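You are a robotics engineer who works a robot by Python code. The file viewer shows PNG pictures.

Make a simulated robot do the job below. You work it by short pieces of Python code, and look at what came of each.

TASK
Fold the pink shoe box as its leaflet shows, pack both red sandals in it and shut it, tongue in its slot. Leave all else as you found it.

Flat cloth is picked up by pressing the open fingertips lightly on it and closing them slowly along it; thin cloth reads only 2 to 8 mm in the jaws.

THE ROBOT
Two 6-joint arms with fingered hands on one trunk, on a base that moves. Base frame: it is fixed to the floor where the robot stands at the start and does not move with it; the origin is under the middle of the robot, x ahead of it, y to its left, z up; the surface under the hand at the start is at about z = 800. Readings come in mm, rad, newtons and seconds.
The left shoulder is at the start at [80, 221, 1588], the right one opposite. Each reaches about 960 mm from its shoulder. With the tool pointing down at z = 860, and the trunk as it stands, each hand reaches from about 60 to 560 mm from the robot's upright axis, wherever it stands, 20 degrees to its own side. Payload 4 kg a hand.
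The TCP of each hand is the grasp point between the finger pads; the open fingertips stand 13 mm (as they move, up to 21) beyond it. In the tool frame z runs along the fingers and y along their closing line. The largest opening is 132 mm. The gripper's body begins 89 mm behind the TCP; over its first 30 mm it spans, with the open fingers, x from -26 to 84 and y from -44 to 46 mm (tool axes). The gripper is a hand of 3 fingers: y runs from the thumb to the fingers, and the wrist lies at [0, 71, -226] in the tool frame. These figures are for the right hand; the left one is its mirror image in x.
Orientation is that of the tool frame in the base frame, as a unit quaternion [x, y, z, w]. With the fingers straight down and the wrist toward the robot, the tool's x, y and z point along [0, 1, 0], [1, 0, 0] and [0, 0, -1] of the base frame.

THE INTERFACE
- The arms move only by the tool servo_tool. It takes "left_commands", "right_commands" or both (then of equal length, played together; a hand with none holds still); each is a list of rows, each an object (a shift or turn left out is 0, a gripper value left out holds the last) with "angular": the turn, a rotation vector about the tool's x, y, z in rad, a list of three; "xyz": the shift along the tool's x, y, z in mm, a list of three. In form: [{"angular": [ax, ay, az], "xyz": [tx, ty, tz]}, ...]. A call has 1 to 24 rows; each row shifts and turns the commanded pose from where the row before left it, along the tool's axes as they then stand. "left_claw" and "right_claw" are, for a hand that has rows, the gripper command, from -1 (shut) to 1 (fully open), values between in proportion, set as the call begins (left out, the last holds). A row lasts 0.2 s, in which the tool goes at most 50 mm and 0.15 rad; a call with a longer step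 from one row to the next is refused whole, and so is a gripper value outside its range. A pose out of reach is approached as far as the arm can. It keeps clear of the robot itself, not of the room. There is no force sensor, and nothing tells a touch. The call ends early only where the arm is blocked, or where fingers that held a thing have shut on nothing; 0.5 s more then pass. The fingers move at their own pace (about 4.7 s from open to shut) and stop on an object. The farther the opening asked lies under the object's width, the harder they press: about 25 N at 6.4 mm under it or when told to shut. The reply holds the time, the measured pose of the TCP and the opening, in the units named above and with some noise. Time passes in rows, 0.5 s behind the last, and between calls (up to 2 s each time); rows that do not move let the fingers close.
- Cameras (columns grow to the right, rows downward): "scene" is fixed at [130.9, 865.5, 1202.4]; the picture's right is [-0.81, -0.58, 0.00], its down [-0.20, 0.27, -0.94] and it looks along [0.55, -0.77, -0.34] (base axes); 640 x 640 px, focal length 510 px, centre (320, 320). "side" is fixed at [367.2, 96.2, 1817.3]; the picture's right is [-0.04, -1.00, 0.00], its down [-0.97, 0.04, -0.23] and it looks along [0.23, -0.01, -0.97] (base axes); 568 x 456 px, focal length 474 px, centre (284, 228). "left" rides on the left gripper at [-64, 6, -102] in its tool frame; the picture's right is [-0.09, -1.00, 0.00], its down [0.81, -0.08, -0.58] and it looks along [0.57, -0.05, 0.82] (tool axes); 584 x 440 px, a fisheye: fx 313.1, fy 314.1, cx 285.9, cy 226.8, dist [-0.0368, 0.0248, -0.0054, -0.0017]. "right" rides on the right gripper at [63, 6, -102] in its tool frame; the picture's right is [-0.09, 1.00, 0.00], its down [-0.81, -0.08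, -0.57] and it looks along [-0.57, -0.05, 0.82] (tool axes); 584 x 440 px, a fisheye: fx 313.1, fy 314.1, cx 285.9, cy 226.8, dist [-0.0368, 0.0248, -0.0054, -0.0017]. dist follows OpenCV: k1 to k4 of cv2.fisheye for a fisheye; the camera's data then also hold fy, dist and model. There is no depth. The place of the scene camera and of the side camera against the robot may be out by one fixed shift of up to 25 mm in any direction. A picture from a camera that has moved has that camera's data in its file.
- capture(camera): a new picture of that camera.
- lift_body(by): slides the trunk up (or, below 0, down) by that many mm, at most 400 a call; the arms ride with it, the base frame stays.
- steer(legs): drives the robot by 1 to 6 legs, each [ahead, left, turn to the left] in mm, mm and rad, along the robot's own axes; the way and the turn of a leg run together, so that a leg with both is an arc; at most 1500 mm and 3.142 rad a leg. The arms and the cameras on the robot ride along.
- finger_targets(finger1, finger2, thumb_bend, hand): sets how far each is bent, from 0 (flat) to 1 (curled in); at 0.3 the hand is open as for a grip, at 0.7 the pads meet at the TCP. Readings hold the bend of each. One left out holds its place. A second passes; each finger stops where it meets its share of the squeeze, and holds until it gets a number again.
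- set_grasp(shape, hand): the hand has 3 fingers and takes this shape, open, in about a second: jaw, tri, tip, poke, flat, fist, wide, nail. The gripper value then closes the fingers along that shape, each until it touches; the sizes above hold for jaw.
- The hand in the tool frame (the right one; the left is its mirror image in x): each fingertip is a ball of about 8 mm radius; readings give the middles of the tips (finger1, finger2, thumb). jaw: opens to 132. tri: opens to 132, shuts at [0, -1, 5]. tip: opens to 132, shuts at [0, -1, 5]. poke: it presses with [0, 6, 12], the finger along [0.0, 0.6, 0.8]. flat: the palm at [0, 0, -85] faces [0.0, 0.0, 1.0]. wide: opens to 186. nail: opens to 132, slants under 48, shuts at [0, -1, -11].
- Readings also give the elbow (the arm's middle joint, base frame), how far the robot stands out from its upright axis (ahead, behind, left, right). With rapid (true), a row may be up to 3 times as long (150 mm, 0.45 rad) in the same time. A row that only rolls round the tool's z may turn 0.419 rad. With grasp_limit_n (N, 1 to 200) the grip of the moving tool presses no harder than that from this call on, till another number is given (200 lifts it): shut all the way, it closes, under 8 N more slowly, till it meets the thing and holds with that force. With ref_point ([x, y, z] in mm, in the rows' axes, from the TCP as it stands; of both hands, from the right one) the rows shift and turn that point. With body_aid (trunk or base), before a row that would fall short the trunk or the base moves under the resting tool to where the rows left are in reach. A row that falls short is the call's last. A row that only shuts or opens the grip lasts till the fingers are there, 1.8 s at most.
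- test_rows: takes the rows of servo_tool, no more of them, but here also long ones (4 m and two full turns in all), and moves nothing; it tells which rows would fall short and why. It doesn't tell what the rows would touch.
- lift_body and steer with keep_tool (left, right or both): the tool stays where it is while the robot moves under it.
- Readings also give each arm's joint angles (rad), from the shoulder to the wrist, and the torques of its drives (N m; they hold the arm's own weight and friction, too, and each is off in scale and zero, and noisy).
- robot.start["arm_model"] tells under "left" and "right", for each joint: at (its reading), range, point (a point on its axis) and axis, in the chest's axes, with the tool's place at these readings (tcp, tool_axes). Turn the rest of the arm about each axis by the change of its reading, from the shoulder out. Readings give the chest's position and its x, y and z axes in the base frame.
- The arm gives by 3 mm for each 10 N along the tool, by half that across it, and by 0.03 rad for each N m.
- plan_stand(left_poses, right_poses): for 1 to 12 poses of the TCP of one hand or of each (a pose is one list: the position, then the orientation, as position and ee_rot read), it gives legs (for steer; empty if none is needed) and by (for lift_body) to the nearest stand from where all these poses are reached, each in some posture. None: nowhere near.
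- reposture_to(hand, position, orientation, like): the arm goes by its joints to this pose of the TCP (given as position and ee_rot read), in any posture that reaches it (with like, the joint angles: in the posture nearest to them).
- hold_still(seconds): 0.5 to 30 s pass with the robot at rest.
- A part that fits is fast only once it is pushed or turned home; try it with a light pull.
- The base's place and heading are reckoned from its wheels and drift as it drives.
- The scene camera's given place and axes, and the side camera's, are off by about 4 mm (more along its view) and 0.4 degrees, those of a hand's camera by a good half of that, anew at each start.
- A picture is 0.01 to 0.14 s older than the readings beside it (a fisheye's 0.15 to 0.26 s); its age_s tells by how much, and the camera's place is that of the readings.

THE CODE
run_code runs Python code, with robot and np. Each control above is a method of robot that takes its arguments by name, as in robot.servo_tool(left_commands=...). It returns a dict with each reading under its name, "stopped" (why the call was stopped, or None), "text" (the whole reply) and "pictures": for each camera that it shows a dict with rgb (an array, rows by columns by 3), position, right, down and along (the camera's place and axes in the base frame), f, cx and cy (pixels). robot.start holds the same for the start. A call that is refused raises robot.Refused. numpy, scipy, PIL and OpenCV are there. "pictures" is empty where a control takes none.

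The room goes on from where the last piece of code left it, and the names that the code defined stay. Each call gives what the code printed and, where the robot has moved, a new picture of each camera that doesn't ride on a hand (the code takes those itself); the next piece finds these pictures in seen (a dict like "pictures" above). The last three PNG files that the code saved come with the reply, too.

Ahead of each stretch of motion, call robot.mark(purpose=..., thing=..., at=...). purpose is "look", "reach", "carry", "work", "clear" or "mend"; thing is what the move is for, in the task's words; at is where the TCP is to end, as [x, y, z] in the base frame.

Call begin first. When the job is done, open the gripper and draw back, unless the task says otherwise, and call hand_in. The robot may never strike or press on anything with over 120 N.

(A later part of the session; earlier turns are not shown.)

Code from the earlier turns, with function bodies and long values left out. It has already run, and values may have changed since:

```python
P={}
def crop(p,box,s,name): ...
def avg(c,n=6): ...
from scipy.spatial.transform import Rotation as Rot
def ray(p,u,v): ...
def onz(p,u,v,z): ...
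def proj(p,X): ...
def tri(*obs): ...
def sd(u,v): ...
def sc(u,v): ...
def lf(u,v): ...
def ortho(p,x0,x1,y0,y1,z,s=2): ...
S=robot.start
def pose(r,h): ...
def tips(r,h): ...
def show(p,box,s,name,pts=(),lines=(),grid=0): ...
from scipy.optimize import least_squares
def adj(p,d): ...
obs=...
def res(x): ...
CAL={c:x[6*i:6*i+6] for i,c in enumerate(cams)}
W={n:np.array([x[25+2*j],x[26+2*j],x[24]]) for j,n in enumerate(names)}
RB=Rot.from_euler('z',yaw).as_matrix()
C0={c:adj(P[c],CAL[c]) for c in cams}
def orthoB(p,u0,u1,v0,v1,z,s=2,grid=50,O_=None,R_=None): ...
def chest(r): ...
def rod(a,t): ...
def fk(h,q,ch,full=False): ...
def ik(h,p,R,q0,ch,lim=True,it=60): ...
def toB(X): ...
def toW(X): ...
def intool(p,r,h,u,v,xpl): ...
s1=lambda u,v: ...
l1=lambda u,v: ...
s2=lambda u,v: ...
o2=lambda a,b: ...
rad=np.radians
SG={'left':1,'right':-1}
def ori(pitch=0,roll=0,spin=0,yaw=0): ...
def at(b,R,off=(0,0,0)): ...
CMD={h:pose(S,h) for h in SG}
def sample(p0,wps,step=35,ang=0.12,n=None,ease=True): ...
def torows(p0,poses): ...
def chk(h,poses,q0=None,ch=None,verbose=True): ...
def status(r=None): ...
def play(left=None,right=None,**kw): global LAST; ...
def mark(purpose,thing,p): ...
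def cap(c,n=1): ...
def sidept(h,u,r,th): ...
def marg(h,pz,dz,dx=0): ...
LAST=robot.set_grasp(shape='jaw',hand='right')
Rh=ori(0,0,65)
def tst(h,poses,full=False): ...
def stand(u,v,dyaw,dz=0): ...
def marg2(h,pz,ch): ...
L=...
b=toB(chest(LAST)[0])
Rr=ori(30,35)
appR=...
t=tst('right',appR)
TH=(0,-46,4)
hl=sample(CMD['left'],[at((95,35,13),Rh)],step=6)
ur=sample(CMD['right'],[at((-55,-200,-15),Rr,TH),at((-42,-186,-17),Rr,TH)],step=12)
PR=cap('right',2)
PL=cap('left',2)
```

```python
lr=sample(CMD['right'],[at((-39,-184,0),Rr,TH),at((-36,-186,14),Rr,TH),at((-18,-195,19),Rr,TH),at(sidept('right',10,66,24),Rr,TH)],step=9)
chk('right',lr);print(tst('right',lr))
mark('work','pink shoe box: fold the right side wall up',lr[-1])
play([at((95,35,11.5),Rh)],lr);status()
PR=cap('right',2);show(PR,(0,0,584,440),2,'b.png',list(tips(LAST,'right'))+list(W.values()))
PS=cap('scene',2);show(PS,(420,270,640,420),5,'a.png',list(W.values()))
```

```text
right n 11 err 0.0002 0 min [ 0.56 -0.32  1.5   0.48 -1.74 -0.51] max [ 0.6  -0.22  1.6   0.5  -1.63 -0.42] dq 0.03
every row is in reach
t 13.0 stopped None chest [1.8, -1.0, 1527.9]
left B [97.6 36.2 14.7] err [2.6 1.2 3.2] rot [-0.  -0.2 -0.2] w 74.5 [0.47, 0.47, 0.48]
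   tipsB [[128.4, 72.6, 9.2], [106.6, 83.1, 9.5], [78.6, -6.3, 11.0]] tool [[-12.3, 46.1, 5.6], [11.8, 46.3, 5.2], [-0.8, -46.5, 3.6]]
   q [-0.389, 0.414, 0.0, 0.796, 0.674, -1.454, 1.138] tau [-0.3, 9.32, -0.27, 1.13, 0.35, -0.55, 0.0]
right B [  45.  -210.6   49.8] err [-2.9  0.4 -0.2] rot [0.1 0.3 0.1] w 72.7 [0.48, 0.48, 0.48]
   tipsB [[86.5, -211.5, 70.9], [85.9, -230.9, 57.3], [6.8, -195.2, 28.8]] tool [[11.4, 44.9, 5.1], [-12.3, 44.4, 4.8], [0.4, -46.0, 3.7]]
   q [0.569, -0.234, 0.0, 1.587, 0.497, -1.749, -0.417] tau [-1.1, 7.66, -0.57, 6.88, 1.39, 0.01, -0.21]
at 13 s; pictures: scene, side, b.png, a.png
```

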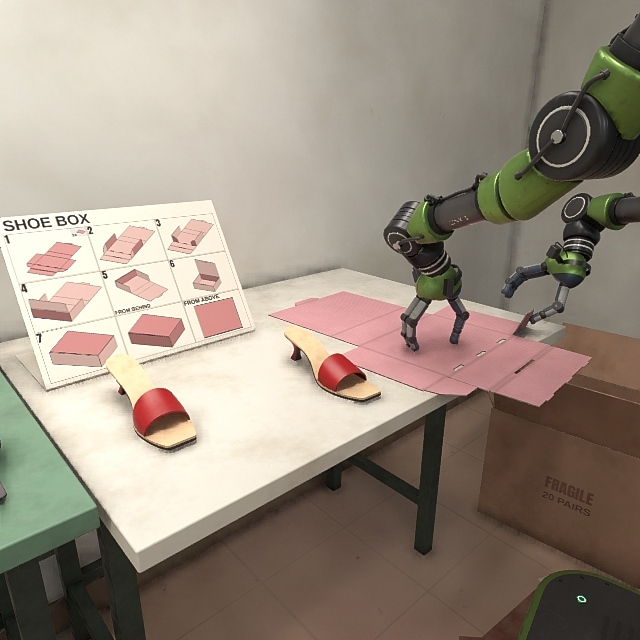

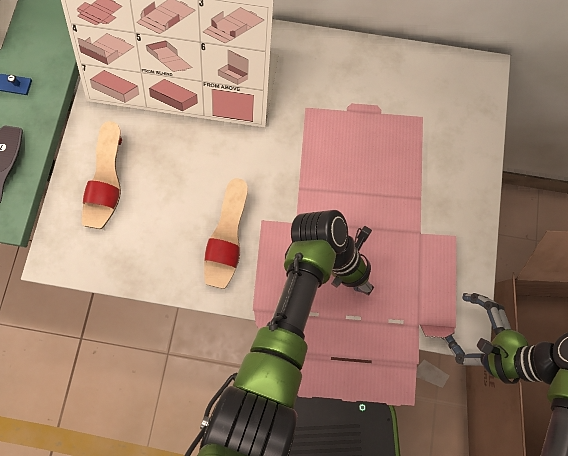

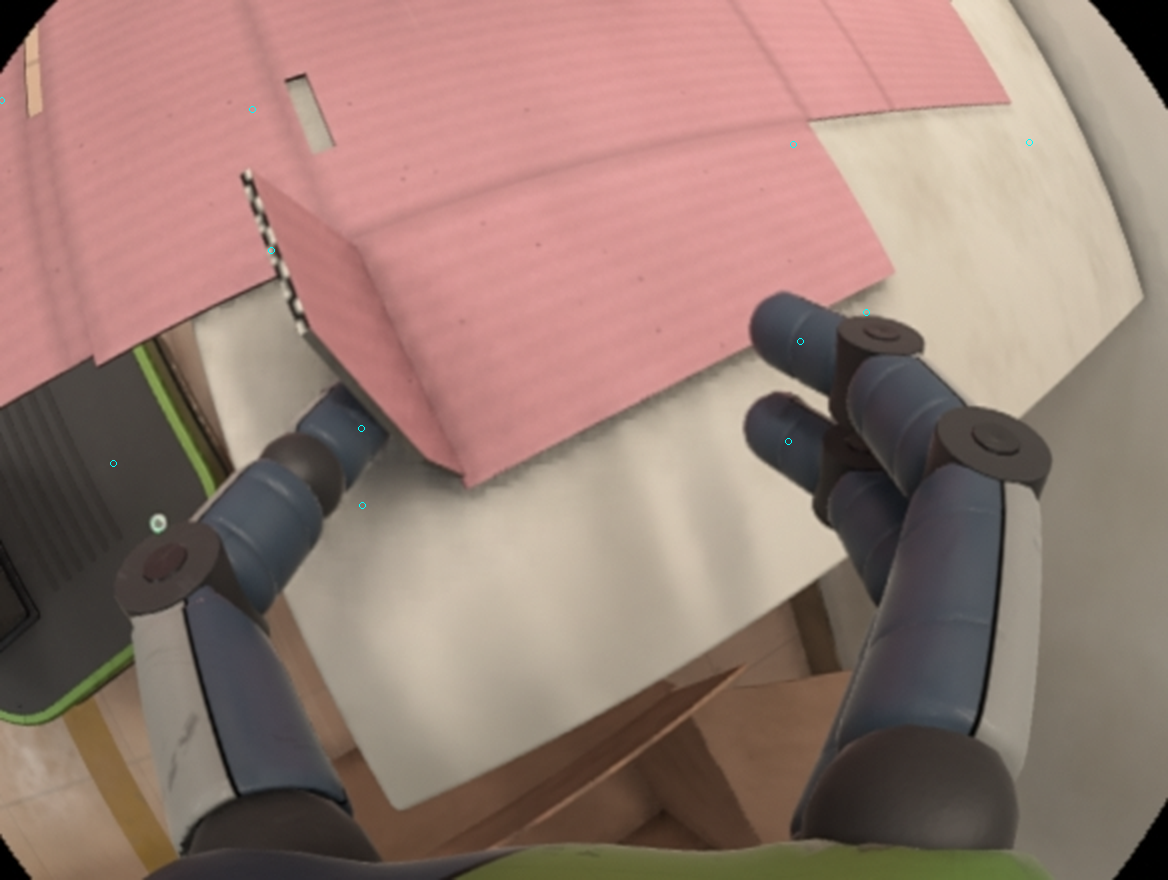

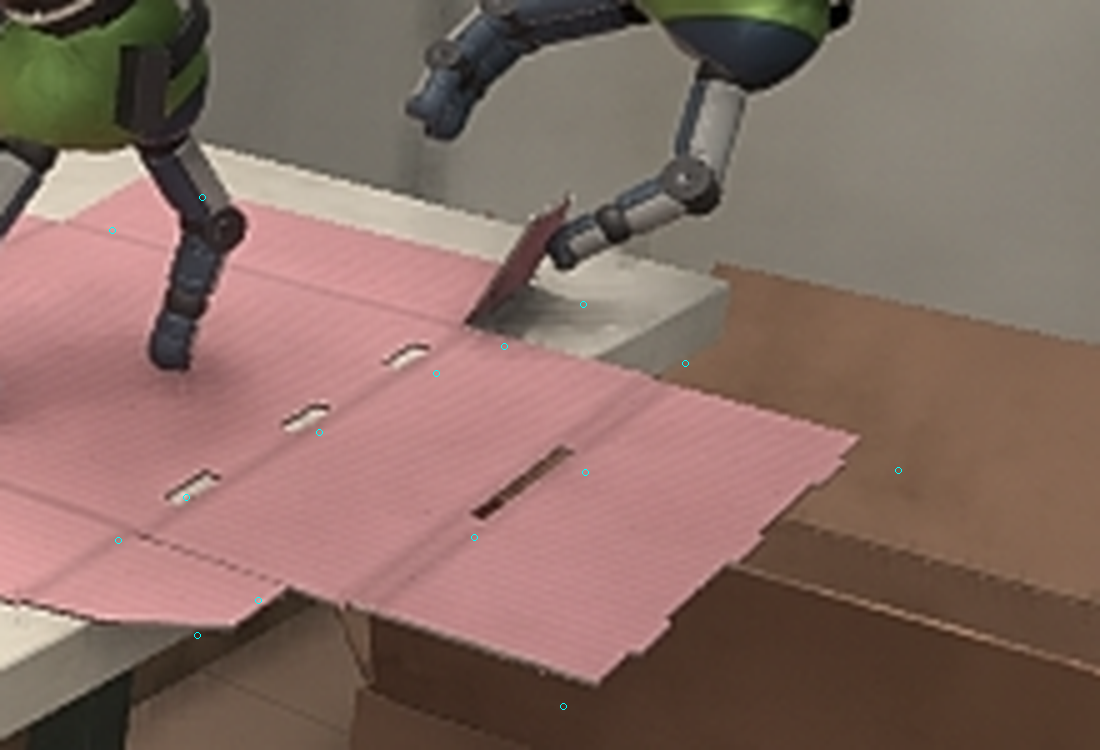

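```python
PAN={'floor':(None,None,None,[(-3,135.5),(198,135.5),(198,-135.5),(-3,-135.5)]),
'sR':('floor',(0,-135.5),(-1,0),[(1.5,-135.5),(196,-135.5),(196,-211),(1.5,-211)]),
'sL':('floor',(0,135.5),(1,0),[(1.5,135.5),(196,135.5),(196,211),(1.5,211)]),
'eR':('sR',(1.5,0),(0,1),[(1.5,-139.3),(1.5,-208),(-25,-203.5),(-58.2,-176.3),(-58.2,-139.3)]),
'eL':('sL',(1.5,0),(0,1),[(1.5,139.3),(1.5,208),(-25,203.5),(-58.2,176.3),(-58.2,139.3)]),
'f':('floor',(-3,0),(0,1),[(-3,137),(-78,137),(-78,-137),(-3,-137)]),
't':('f',(-78,0),(0,1),[(-78,133.5),(-86.5,133.5),(-86.5,-133.5),(-78,-133.5)]),
'i':('t',(-86.5,0),(0,1),[(-86.5,133.5),(-158.7,130.8),(-158.7,-130.8),(-86.5,-133.5)]),
'b':('floor',(198,0),(0,-1),[(198,136),(275,136),(275,-136),(198,-136)]),
'l':('b',(275,0),(0,-1),[(275,136),(473.5,136),(473.5,-136),(275,-136)]),
'g':('l',(473.5,0),(0,-1),[(473.5,40),(483,40),(494,30),(494,-30),(483,-40),(473.5,-40)])}
BX=dict(du=0.,dv=0.,yaw=0.,dz=0.,rx=0.,ry=0.,**{k:0. for k in PAN if k!='floor'})
def ptf(k,st):
    if k=='floor': return Rot.from_euler('ZYX',[st['yaw'],st['ry'],st['rx']],degrees=True).as_matrix(),np.array([st['du'],st['dv'],1.2+st['dz']])
    par,p,a,_=PAN[k];R,t=ptf(par,st);p=np.array([*p,0.]);Rj=rod(np.array([*a,0.]),rad(st[k]))
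    return R@Rj,t+R@(p-Rj@p)
def bp(k,u,v,w=0,st=None):
    R,t=ptf(k,st or BX);return R@np.array([u,v,w],float)+t
def outl(st=None):
    L=[[toW(bp(k,*p,0,st)) for p in PAN[k][3]+PAN[k][3][:1]] for k in PAN]
    for c in(-89,0,89):L.append([toW(bp('floor',u,c+v,0,st)) for u,v in[(0,-16),(8,-16),(8,16),(0,16),(0,-16)]])
    L.append([toW(bp('t',u,v,0,st)) for u,v in[(-79.3,-41.5),(-85,-41.5),(-85,41.5),(-79.3,41.5),(-79.3,-41.5)]])
    return L
def fit(free,ob,upd=True):
    def f(x):
        st=dict(BX,**dict(zip(free,x)));return np.concatenate([proj(p,toW(bp(k,u,v,0,st)))-[a,b] for (k,u,v),(p,a,b) in ob])
    s=least_squares(f,[BX[k] for k in free],loss='soft_l1',f_scale=2);print({k:round(float(a),1) for k,a in zip(free,s.x)},'res',s.fun.reshape(-1,2).round(1).tolist())
    if upd:BX.update(dict(zip(free,s.x)))
def px(p,box,s): return lambda a,b:(p,box[0]+a/s-.5,box[1]+b/s-.5)
FULL=(0,0,584,440)
PD=cap('side',4)
show(PD,(230,90,530,430),4,'a.png')
```

```text
at 13 s; pictures: a.png
```

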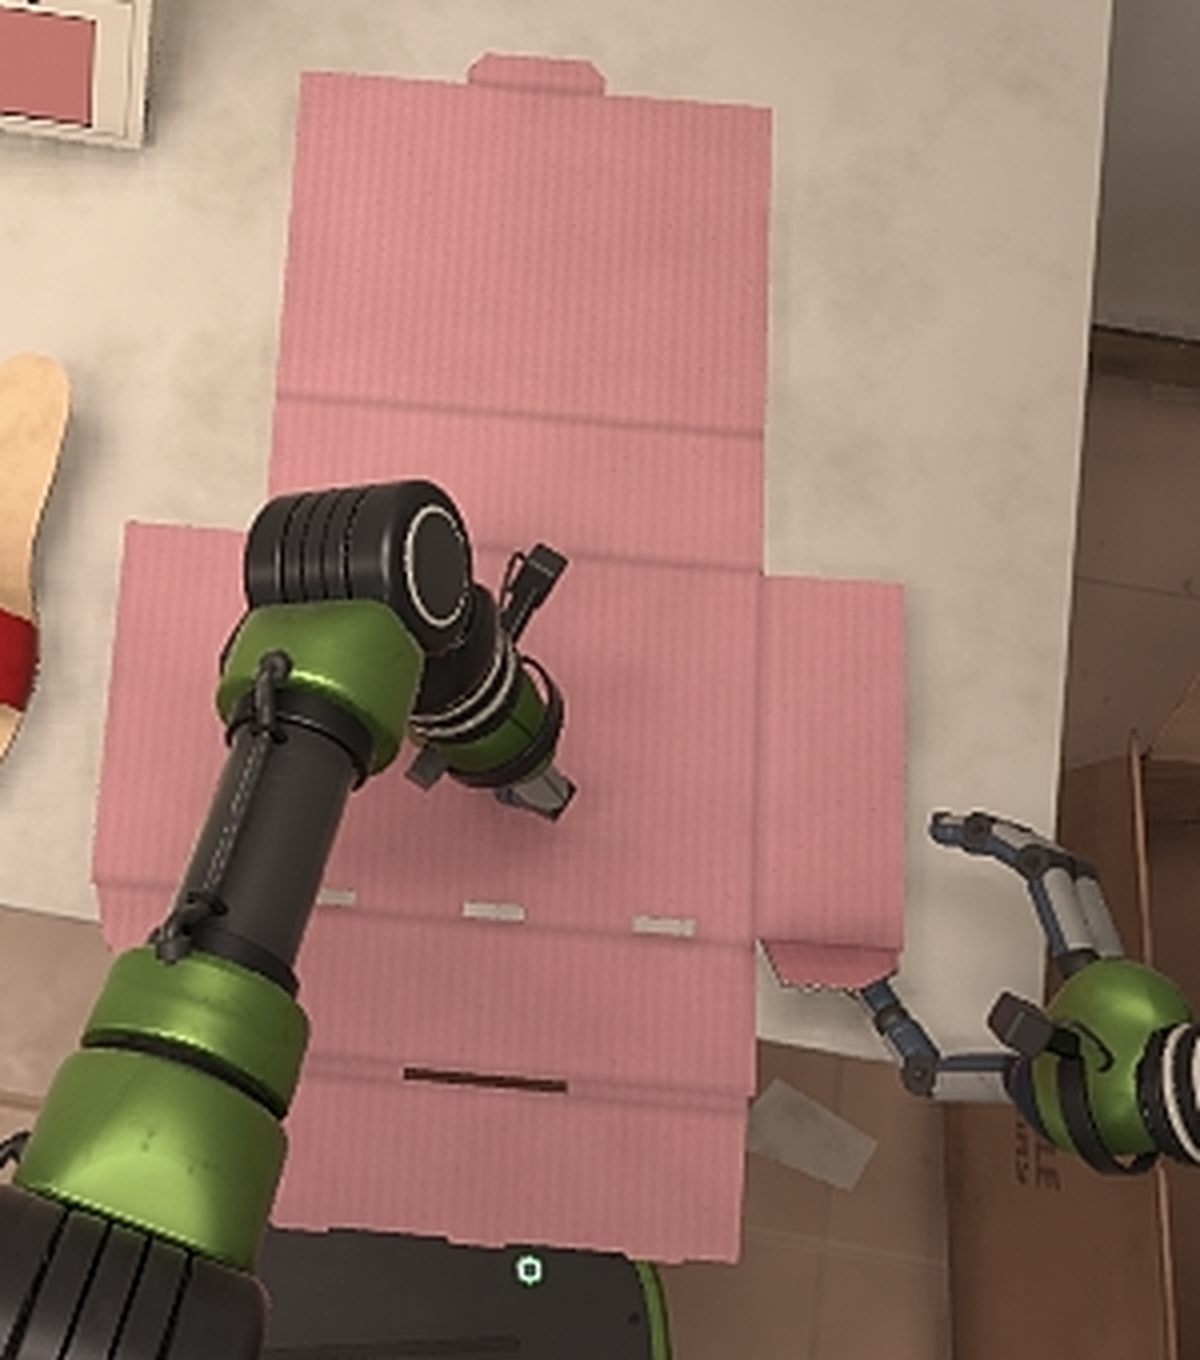

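```python
d=px(PD,(230,90),4);r_=px(PR,FULL,2);s_=px(PS,(420,270),5)
BX['eR']=60
fit(['du','dv','yaw','sR','eR'],[(('l',473.5,136),d(301,71)),(('l',473.5,-136),d(772,108)),(('sL',196,211),d(127,521)),(('sL',1.5,211),d(92,881)),(('floor',4,0),d(493,911)),(('floor',4,-89),d(664,926)),(('i',-158.7,-130.8),d(738,1261)),
(('sR',196,-211),d(905,585)),(('sR',1.5,-211),d(903,948)),(('eR',-58.2,-139.3),d(779,984)),(('eR',-58.2,-176.3),s_(568,192)),(('sR',196,-211),s_(150,179)),(('i',-158.7,-130.8),s_(860,436)),(('i',-158.7,130.8),s_(598,683))])
# hand camera mounts, as corrections in the camera's own axes
def adjh(p,d):
    M=np.stack([p['right'],p['down'],p['along']],1);return adj(p,np.concatenate([M@d[:3],M@d[3:]]))
ho=[(P['right'],W[k],u,v) for k,c,u,v in obs if c=='right']
ho+=[(P['right'],tips(S,'right')[0],912/2-.5,327/2-.5),(P['right'],tips(S,'right')[2],241/2-.5,430/2-.5)]
tt=tips(LAST,'right');ho+=[(PR,tt[0],*r_(785,328)[1:]),(PR,tt[1],*r_(778,427)[1:]),(PR,tt[2],*r_(353,416)[1:])]
for k,uv in[(('l',473.5,-136),(1011,102)),(('floor',196,-137),(808,121)),(('floor',4,-89),(311,114)),(('f',-78,-137),(98,364))]: ho.append((PR,toW(bp(*k)),*r_(*uv)[1:]))
f=lambda x:np.concatenate([(proj(adjh(p,x),X)-[u,v])/1.5 for p,X,u,v in ho]+[x[:3]/2.2,x[3:]/0.005])
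s=least_squares(f,np.zeros(6),x_scale='jac');print(s.x[:3],s.x[3:]*1000,s.fun*1.5)
HC={'right':s.x,'left':np.zeros(6)}
def cap(c,n=2):
    p=avg(c,n)
    return adj(p,CAL[c]) if c in('scene','side') else adjh(p,HC[c])
PR=cap('right',3);r_=px(PR,FULL,2)
fit(['sR','eR'],[(('sR',196,-211),r_(895,270)),(('sR',1.5,-211),r_(468,489)),(('eR',-58.2,-139.3),r_(246,172)),(('eR',-58.2,-176.3),r_(303,331)),(('eR',-58.2,-139.3),d(779,984)),(('eR',-58.2,-176.3),s_(568,192)),(('sR',196,-211),s_(150,179))])
show(PR,FULL,2,'b.png',tips(LAST,'right'),outl());show(PS,(420,270,640,420),5,'a.png',tips(LAST,'right'),outl())
print([robot.capture(camera='right')['pictures']['right']['position'] for i in range(3)])
```

```text
{'du': 10.5, 'dv': -8.5, 'yaw': 4.9, 'sR': 5.0, 'eR': 66.7} res [[0.3, 0.2], [-0.1, 0.1], [0.1, 0.4], [-0.0, -0.1], [0.2, -0.0], [0.1, -0.1], [-0.2, 0.2], [-0.3, -0.2], [-0.1, 0.7], [0.5, -0.1], [0.1, 0.0], [-1.2, -0.7], [-0.1, 0.4], [-0.3, 0.0]]
[ 1.8  3.  -1.5] [-0.5  3.3 -0.1] [-1.2 -0.3 -1.5  0.5  0.7  0.  -1.   0.9  0.4  1.   0.8  0.6  0.2  2.   1.  -0.1 -0.7  0.5  0.8 -0.8  1.4  0.2  0.3 -0.1 -0.5 -2.3 -0.1 -1.4  1.2  2.  -1.1
 -0.2  1.  -0. ]
{'sR': 3.7, 'eR': 64.9} res [[0.1, 0.0], [0.7, -3.7], [-1.2, -1.0], [1.1, 0.4], [1.1, 0.9], [1.1, 0.8], [-1.3, -0.0]]
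[array([ 345.4, -241.5,  963.9]), array([ 345.4, -241.5,  963.9]), array([ 345.4, -241.5,  963.9])]
at 13 s; pictures: b.png, a.png
```

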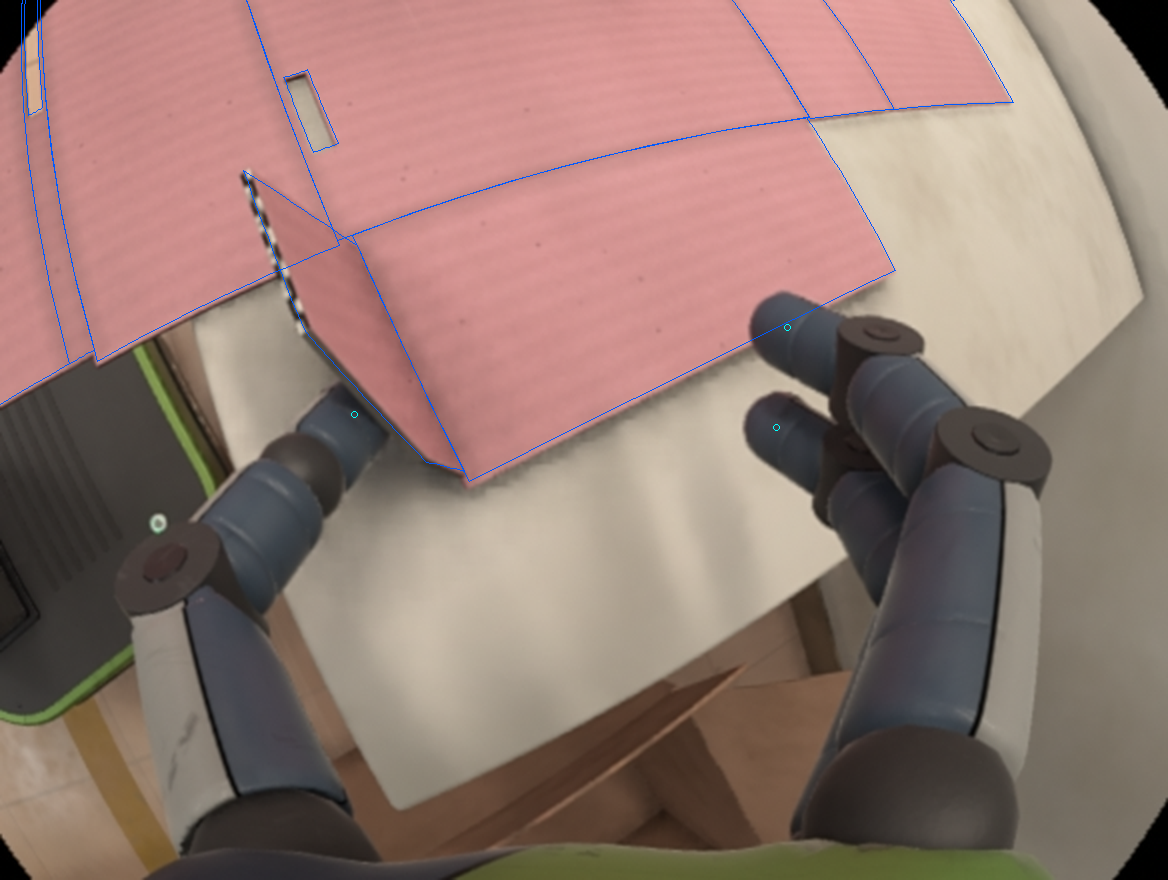

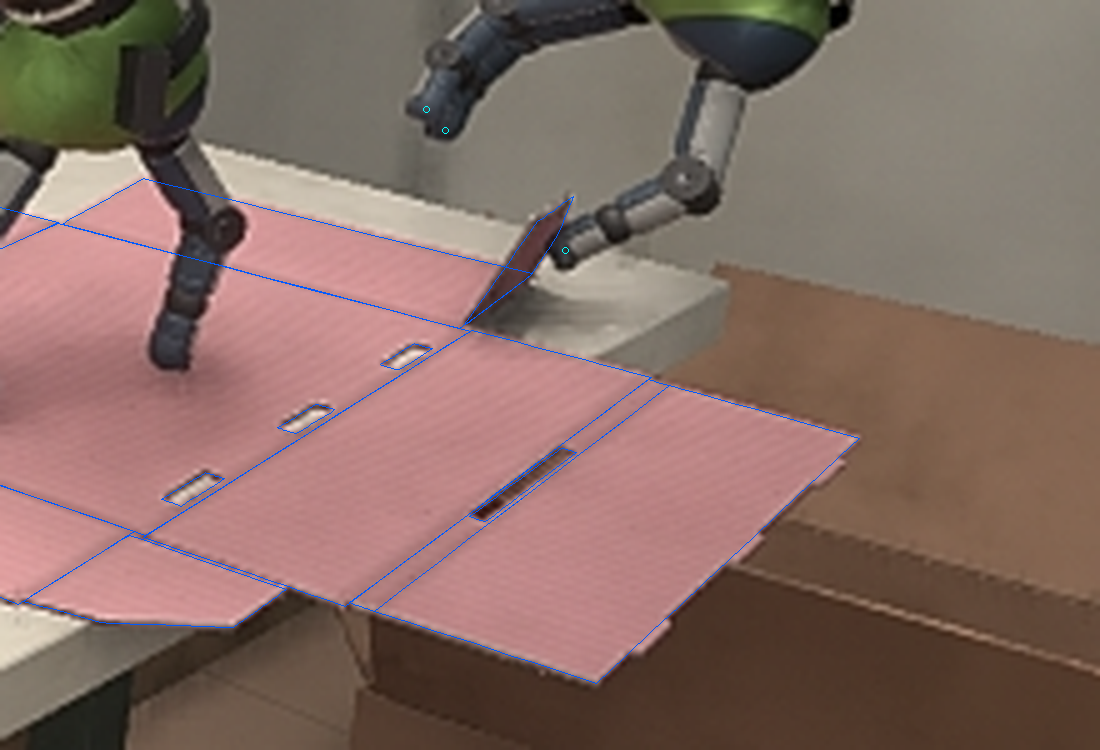

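```python
b=sample(CMD['right'],[at((-10,-203,24),Rr,TH),at((-25,-232,22),Rr,TH)],step=15)
print(tst('right',b))
mark('mend','pink shoe box: get under the right side wall itself',b[-1])
play(right=b);status()
PR=cap('right');PS=cap('scene');PD=cap('side')
show(PR,FULL,2,'b.png',tips(LAST,'right'),outl());show(PS,(420,270,640,420),5,'a.png',tips(LAST,'right'),outl())
```

```text
every row is in reach
t 14.7 stopped None chest [1.9, -1.0, 1527.9]
left B [97.7 36.3 14.8] err [2.7 1.3 3.3] rot [ 0.1 -0.1 -0.2] w 74.4 [0.48, 0.47, 0.47]
   tipsB [[127.5, 72.1, 10.1], [106.7, 83.2, 9.7], [78.6, -6.1, 11.1]] tool [[-11.7, 45.1, 4.8], [11.8, 46.3, 5.2], [-0.8, -46.5, 3.6]]
   q [-0.389, 0.414, 0.0, 0.798, 0.672, -1.454, 1.14] tau [-0.2, 9.77, -0.32, 1.88, 0.39, -0.33, 0.09]
right B [  10.9 -246.    44.1] err [-2.   1.2  0.4] rot [ 0.1  0.3 -0.1] w 72.6 [0.48, 0.48, 0.48]
   tipsB [[52.4, -247.1, 65.2], [51.7, -266.5, 51.6], [-27.2, -230.6, 23.1]] tool [[11.4, 44.9, 5.1], [-12.3, 44.4, 4.8], [0.4, -46.0, 3.7]]
   q [0.749, -0.269, 0.0, 1.592, 0.422, -1.801, -0.59] tau [-0.92, 5.07, -0.47, 6.15, 0.71, -0.64, -0.23]
at 15 s; pictures: scene, side, b.png, a.png
```

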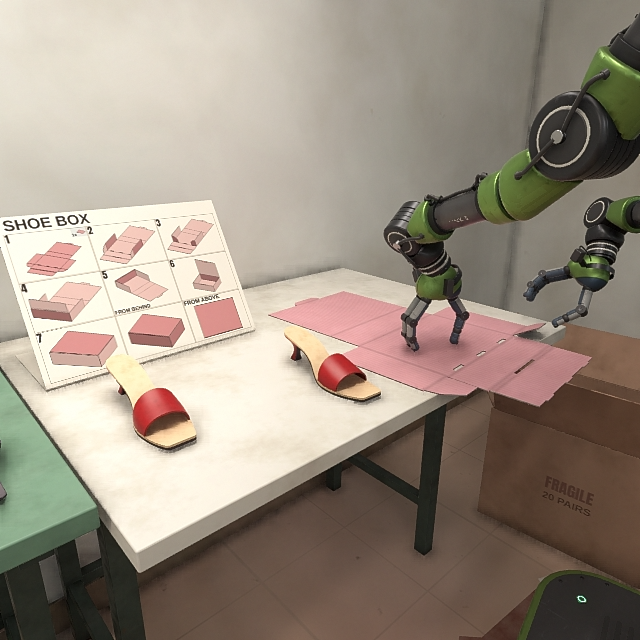

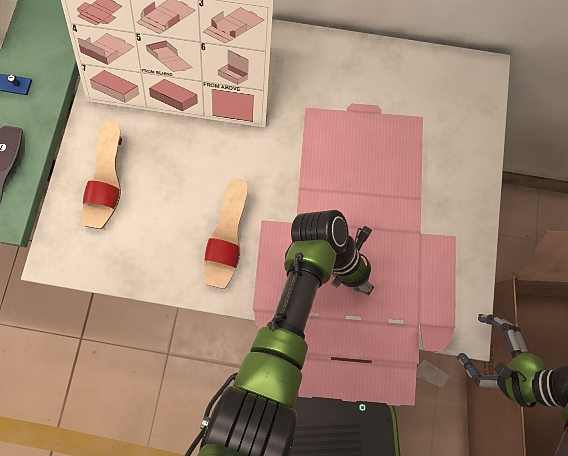

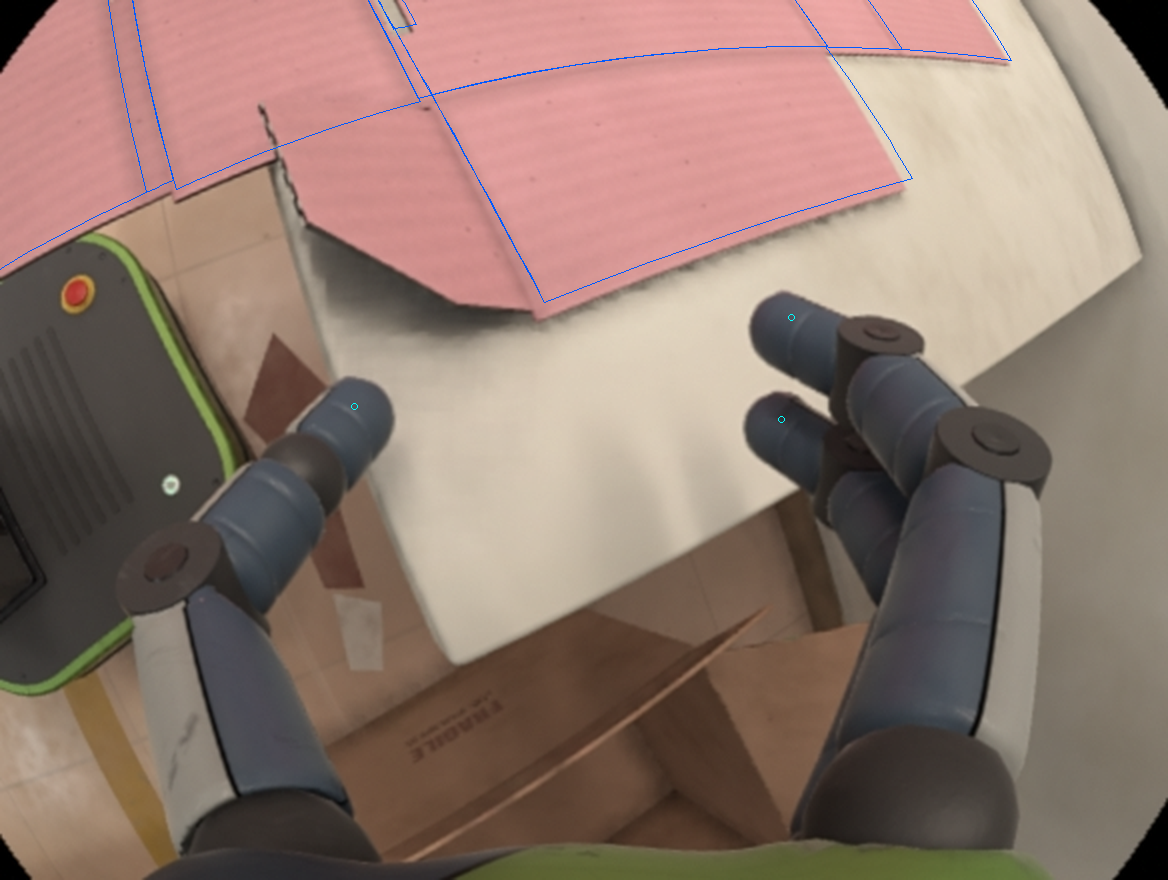

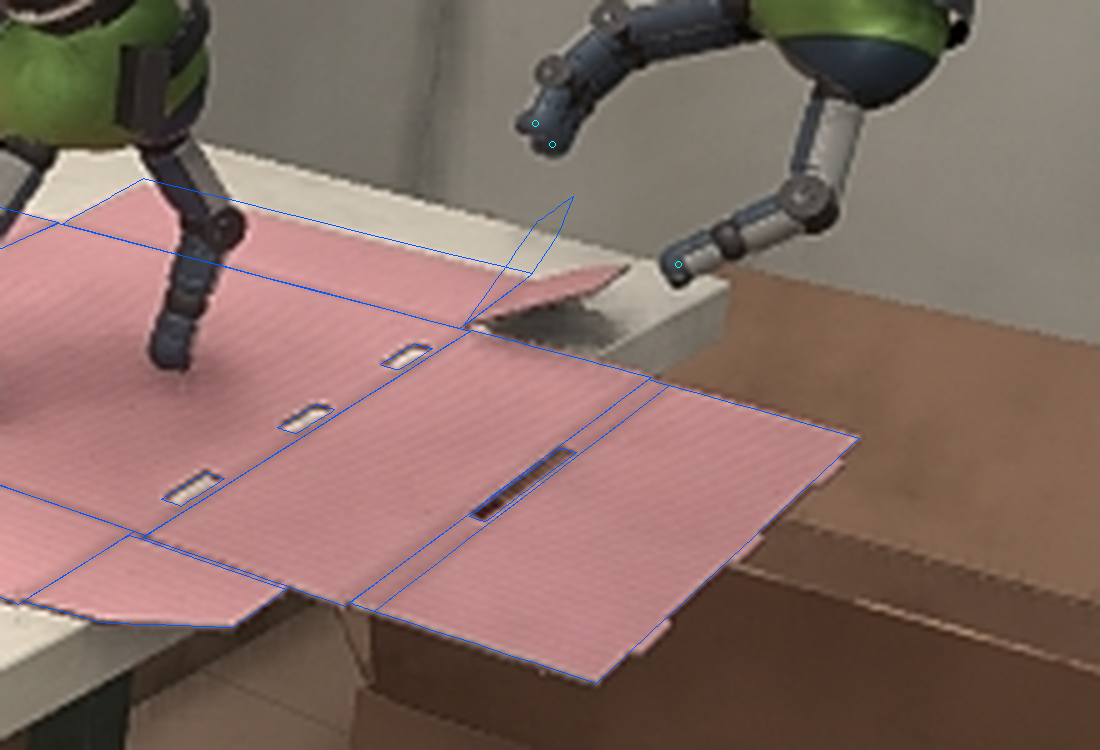

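```python
r_=px(PR,FULL,2);s_=px(PS,(420,270),5)
BX['sR']=0
fit(['eR'],[(('eR',-58.2,-139.3),r_(261,105)),(('eR',-58.2,-176.3),r_(304,222)),(('eR',-58.2,-176.3),s_(631,264))])
```

```text
{'eR': 27.5} res [[-1.6, -2.0], [-0.4, -0.0], [0.3, 2.0]]
at 15 s; pictures: none, as the robot has not moved
```

```python
def tilt(R,a): return R@Rot.from_euler('x',a,degrees=True).as_matrix()
Rh=tilt(ori(0,0,60.1),-0.7)
print((Rh@np.array([0,-46,4]))[2],(Rh@np.array([0,45,5]))[2])
dl=sample(CMD['left'],[at((31,26.5,11),Rh)],step=10)
dr=sample(CMD['right'],[at((-40,-239,14),Rr,TH),at((-41,-240,-16),Rr,TH)],step=10,n=len(dl))
print(tst('left',dl),tst('right',dr))
mark('work','pink shoe box: draw the blank to the table edge',dl[-1])
play(dl,dr);status()
BX.update(du=-57,dv=-10,yaw=0)
PR=cap('right');PS=cap('scene');PD=cap('side')
show(PR,FULL,2,'b.png',tips(LAST,'right'),outl());show(PD,(230,110,530,456),4,'a.png',[],outl())
```

```text
-4.561683517063178 -4.449861810716138
every row is in reach every row is in reach
t 16.8 stopped None chest [1.9, -1.0, 1527.9]
left B [34.1 26.7 13.8] err [3.1 0.2 2.8] rot [-0.1 -0.1  0.3] w 73.0 [0.48, 0.48, 0.48]
   tipsB [[66.6, 60.2, 9.5], [46.2, 71.6, 9.1], [11.9, -14.1, 9.7]] tool [[-11.7, 45.1, 4.8], [11.7, 44.9, 5.2], [-0.8, -46.5, 3.6]]
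   q [-0.442, 0.211, 0.0, 1.098, 0.654, -1.543, 1.182] tau [-0.75, 5.54, -0.11, 1.66, 0.11, -0.67, 0.09]
right B [  -4.5 -253.4    6.3] err [-1.3  1.7  0.6] rot [ 0.1  0.3 -0.1] w 72.6 [0.48, 0.48, 0.48]
   tipsB [[37.0, -254.5, 27.4], [36.4, -273.9, 13.8], [-42.6, -238.0, -14.7]] tool [[11.4, 44.9, 5.1], [-12.3, 44.4, 4.8], [0.4, -46.0, 3.7]]
   q [0.805, -0.25, 0.0, 1.457, 0.387, -1.714, -0.686] tau [-1.15, 4.55, -0.87, 6.0, 0.61, -0.59, -0.13]
at 17 s; pictures: scene, side, b.png, a.png
```

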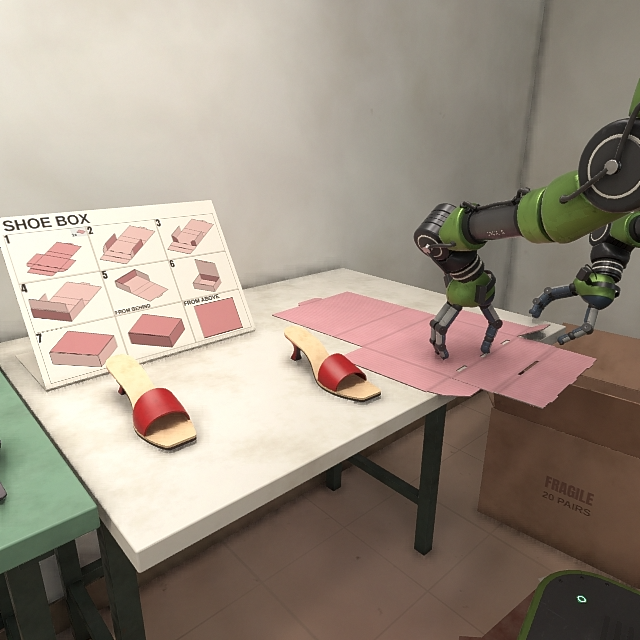

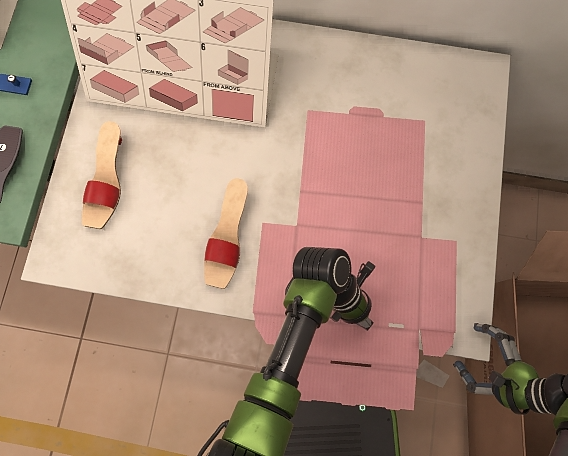

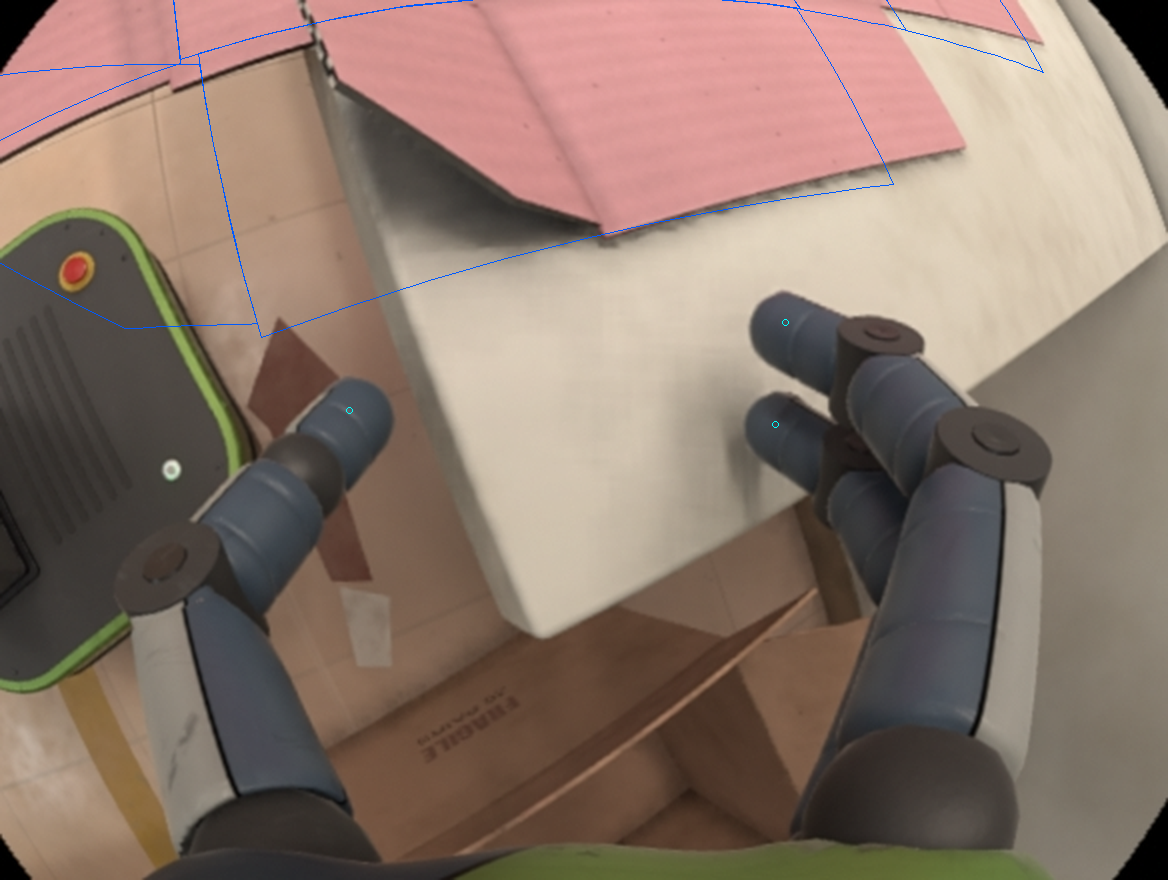

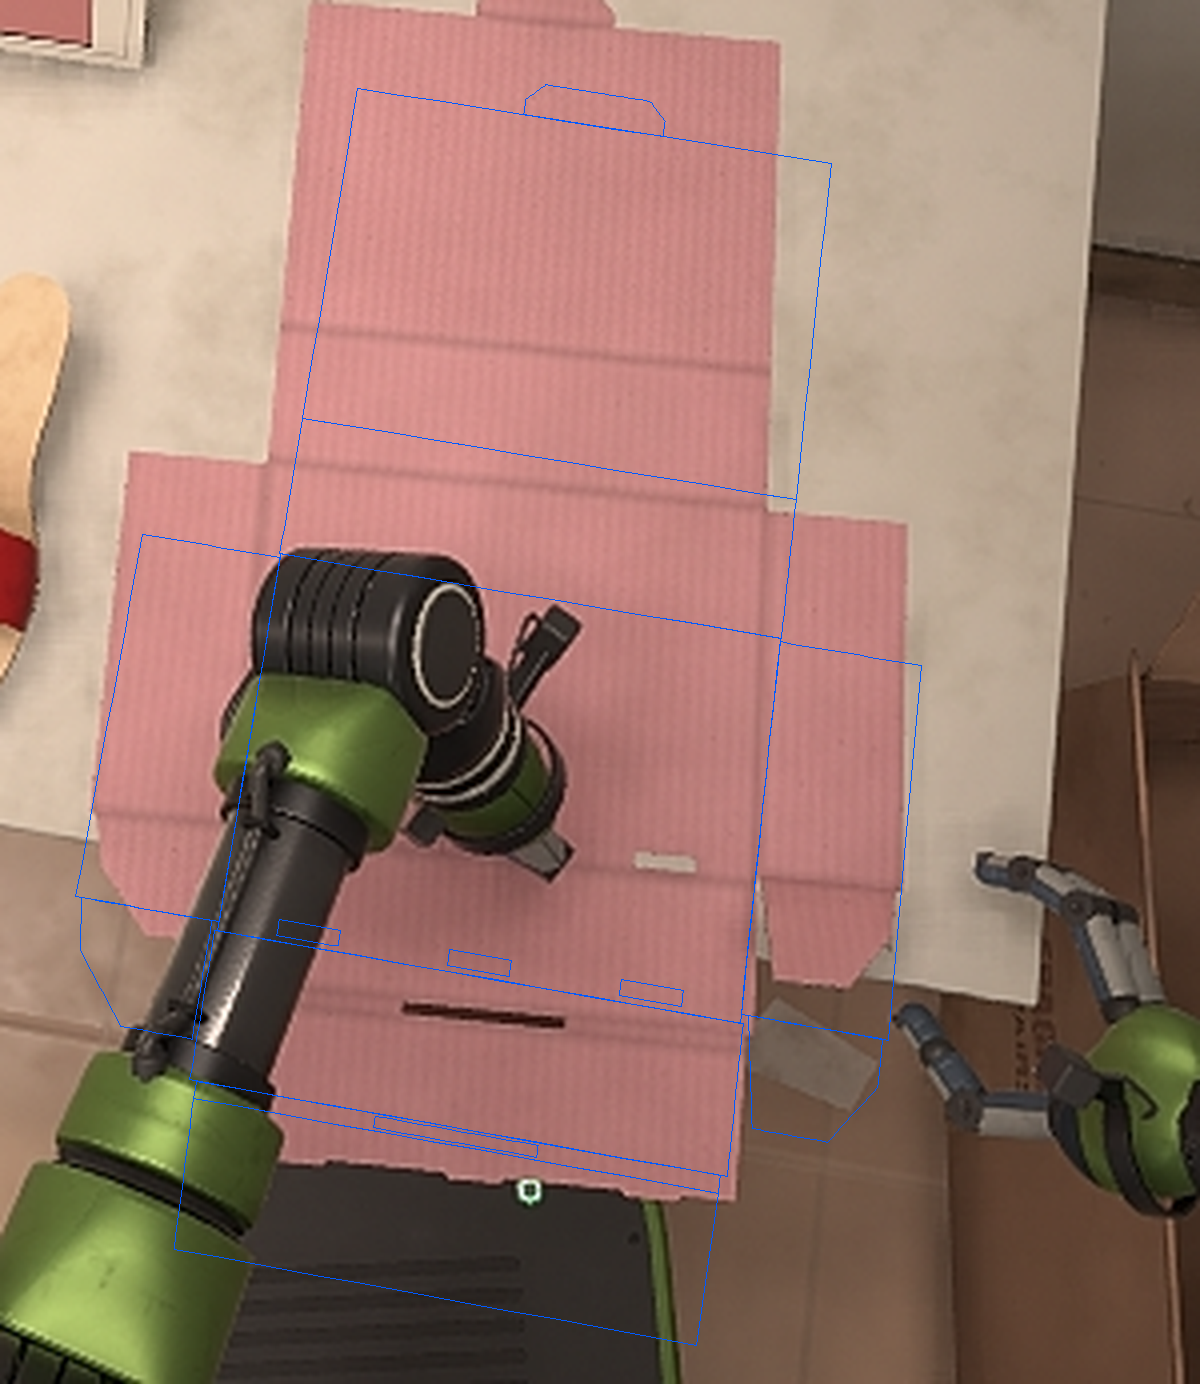

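```python
d=px(PD,(230,110),4);BX.update(du=4,dv=-8,yaw=4)
fit(['du','dv','yaw'],[(('l',473.5,136),d(310,3)),(('l',473.5,-136),d(780,43)),(('sL',196,211),d(130,452)),(('floor',4,-89),d(665,862)),(('i',-158.7,-130.8),d(736,1200)),(('sR',196,-211),d(908,524)),(('sR',1.5,-211),d(902,889))])
def fr(z,y):
    z=np.array(z,float);z/=np.linalg.norm(z);y=np.array(y,float);y-=z*(y@z);y/=np.linalg.norm(y);return RB@np.stack([np.cross(y,z),y,z],1)
def rz(a): return Rot.from_euler('z',a,degrees=True).as_matrix()
Rp=fr((0,1,0),(0,0,1))
g0=bp('i',-100,-117);g0[2]=0.8
tgt=dict(BX,du=-58,dv=-32,yaw=0);g1=bp('i',-100,-117,0,tgt);g1[2]=0.8
print(g0,g1)
ap=sample(CMD['right'],[at((-45,-250,14),fr((.35,.75,-.55),(.6,0,.6))),at((-84,-215,4),Rp),at((g0[0],-175,0.8),Rp),at(g0,Rp)],step=[30,30,25,18],ang=.14)
pl=sample(ap[-1],[at(g1,rz(-BX['yaw'])@Rp)],step=14)
chk('right',ap+pl);print(tst('right',ap+pl))
```

```text
{'du': 3.3, 'dv': -10.2, 'yaw': 4.4} res [[0.1, -0.2], [0.1, -0.0], [0.4, 0.3], [0.2, -0.0], [0.1, -0.1], [-0.7, -0.0], [-0.3, 0.1]]
[ -87.6 -134.5    0.8] [-158.  -149.     0.8]
right n 24 err 0.0001 11 min [ 0.77 -0.24  0.67  0.26 -1.72 -2.69] max [ 1.16  0.06  1.44  0.72 -1.37 -0.77] dq 0.18
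every row is in reach
at 17 s; pictures: scene, side
```

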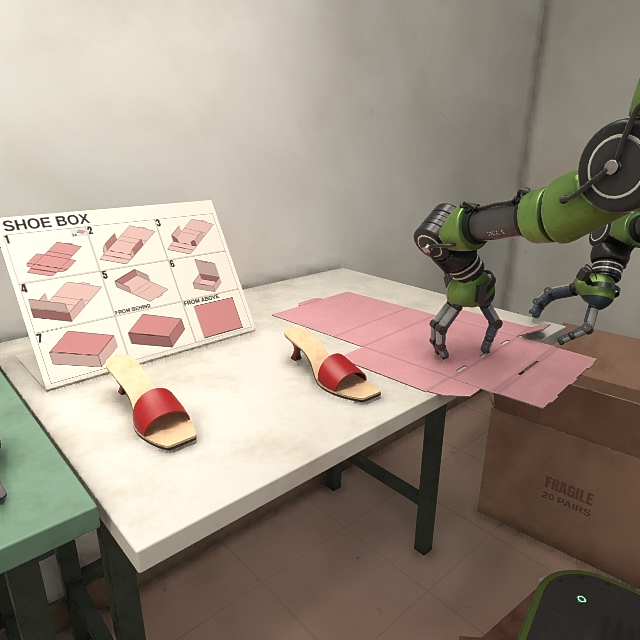

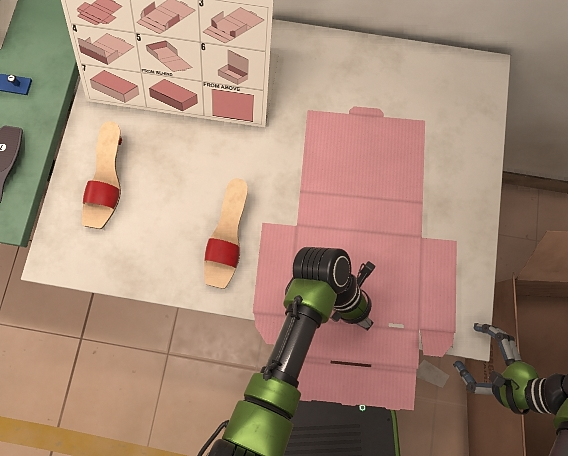

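```python
c=onz(PS,478,506,0);print('carton foot',toB(c))
for z in(400,500,600,700):print(z,proj(PS,[c[0],c[1],z]))
print(toB(tri((C0['right'],26,218),(PR,766/2,607/2))[0]),toB(tri((C0['right'],300,218),(PR,766/2,607/2))[0]),tri((C0['right'],300,218),(PR,766/2,607/2))[1])
def handpts(h,w):
    t=w/2+8;I=lambda a:np.interp(w,[0,74,132],a)
    ch=[(28,-90,11),(I([38,57,58]),I([-42,-48,-49]),10),(I([22,52,69]),I([-14,-17,-18]),8.5),(t,5,8)]
    Pn=[];m=-SG[h]
    for nm,x,s,e in(('f1',12*m,1,0),('f2',-12*m,1,0),('th',0,-1,1)):
        for i in range(3):
            for a in np.linspace(0,1,6)[1:]:
                y,z,r=np.array(ch[i])*(1-a)+np.array(ch[i+1])*a;Pn.append((nm+str(i),x,s*(y+e),z-e,r+e))
    for y in(-18,0,18):
        for z in(-114,-135):Pn.append(('palm',0,y,z,30))
    Pn+=[('neck',0,25,-170,38),('neck',0,48,-198,42),('wrist',0,71,-226,68),('cam',70*m,6,-112,18),('cam',48*m,6,-120,12)]
    return [p[0] for p in Pn],np.array([p[1:4] for p in Pn]),np.array([p[4] for p in Pn])
def dpoly(X,poly):
    poly=np.array(poly,float);A=poly;Bq=np.roll(poly,-1,0);E=Bq-A
    D=X[:,None,:2]-A;t=np.clip((D*E).sum(-1)/(E*E).sum(-1),0,1);d2=np.linalg.norm(D-t[...,None]*E,axis=-1).min(1)
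    cr=E[:,0]*D[...,1]-E[:,1]*D[...,0];ins=(cr>=0).all(1)|(cr<=0).all(1)
    return np.hypot(np.where(ins,0,d2),X[:,2])
def dbox(X,lo,hi): return np.linalg.norm(np.maximum(np.maximum(np.array(lo)-X,X-np.array(hi)),0),axis=1)
OBST={'table':((-26,-294,-40),(720,700,0)),'sand toe':((28,254,0),(76,322,14)),'sand strap':((74,246,0),(130,324,55)),'sand heel':((130,254,0),(260,315,65)),'leaflet':((400,245,0),(620,700,300))}
def clear(h,poses,w,st=None,thr=12,other=None):
    nm,Pt,rr=handpts(h,w);best={}
    for i,(p,R) in enumerate(poses):
        X=toB(p+Pt@R.T);D={k:dbox(X,*b)-rr for k,b in OBST.items()}
        s=st[i] if isinstance(st,list) else (st or BX)
        for k in PAN:
            Rk,t=ptf(k,s);D[k]=dpoly((X-t)@Rk,PAN[k][3])-rr-.75
        if other:
            o='left' if h=='right' else 'right';ps,w2=other;q,Q=ps[min(i,len(ps)-1)];n2,P2,r2=handpts(o,w2);Y=toB(q+P2@Q.T)
            D['other']=(np.linalg.norm(X[:,None]-Y,axis=-1)-r2).min(1)-rr
        for k,dd in D.items():
            j=dd.argmin()
            if k not in best or dd[j]<best[k][0]:best[k]=(round(float(dd[j]),1),i,nm[j])
    print(h,{k:v for k,v in best.items() if v[0]<(thr if k!='other' else 80)})
clear('right',ap,74);clear('right',ap,30)
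```

```text
carton foot [ 245.7 -538.4 -802.3]
400 [492.  403.7]
500 [495.9 375.3]
600 [499.9 345.8]
700 [504.2 315. ]
[ -22.1 -275.    71.4] [ 198.8 -447.9 -251.5] [8.4, 8.4]
right {'table': (8.5, 0, 'f22')}
right {'table': (-7.1, 0, 'th2')}
at 17 s; pictures: none, as the robot has not moved
```

```python
ap=sample(CMD['right'],[at((-58,-248,10),fr((.35,.75,-.55),(.6,0,.6))),at((-86,-195,2),Rp),at(g0,Rp)],step=[30,30,22],ang=.14)
clear('right',ap[:2],62);clear('right',ap[2:],30);print(tst('right',ap))
mark('reach','pink shoe box: front flap, to draw the blank',ap[-1])
play(right=ap,right_claw=-0.6)
play(right=[ap[-1]],right_claw=-1,grasp_limit_n=15)
status()
PR=cap('right');PS=cap('scene')
show(PR,FULL,2,'b.png',tips(LAST,'right'),outl());show(PS,(420,270,640,420),5,'a.png',tips(LAST,'right'),outl())
```

```text
right {'table': (5.1, 0, 'f22')}
right {'table': (3.7, 0, 'f22')}
every row is in reach
t 22.2 stopped None chest [2.0, -0.6, 1527.9]
left B [33.9 26.4 14.5] err [ 2.9 -0.1  3.5] rot [-0.3 -0.2  0.3] w 74.4 [0.47, 0.48, 0.47]
   tipsB [[66.4, 59.9, 10.1], [45.9, 71.2, 9.6], [11.7, -14.4, 10.5]] tool [[-11.7, 45.1, 4.8], [11.7, 44.9, 5.2], [-0.8, -46.5, 3.6]]
   q [-0.44, 0.208, 0.0, 1.103, 0.658, -1.545, 1.178] tau [-0.28, 5.55, 0.02, 1.88, -0.25, -0.56, 0.1]
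right B [ -89.2 -132.6    1.2] err [-1.6  1.9  0.4] rot [-0.1  0.1 -0.2] w 4.1 [0.71, 0.71, 0.69]
   tipsB [[-101.3, -127.9, 7.5], [-77.1, -129.1, 7.1], [-89.3, -129.0, -8.3]] tool [[12.2, 6.3, 4.6], [-12.1, 5.9, 3.5], [0.1, -9.5, 3.6]]
   q [0.784, -0.101, 0.0, 0.855, 0.719, -1.381, -2.51] tau [-0.94, 5.47, -0.51, 4.24, 0.82, -0.85, -0.09]
at 22 s; pictures: scene, side, b.png, a.png
```

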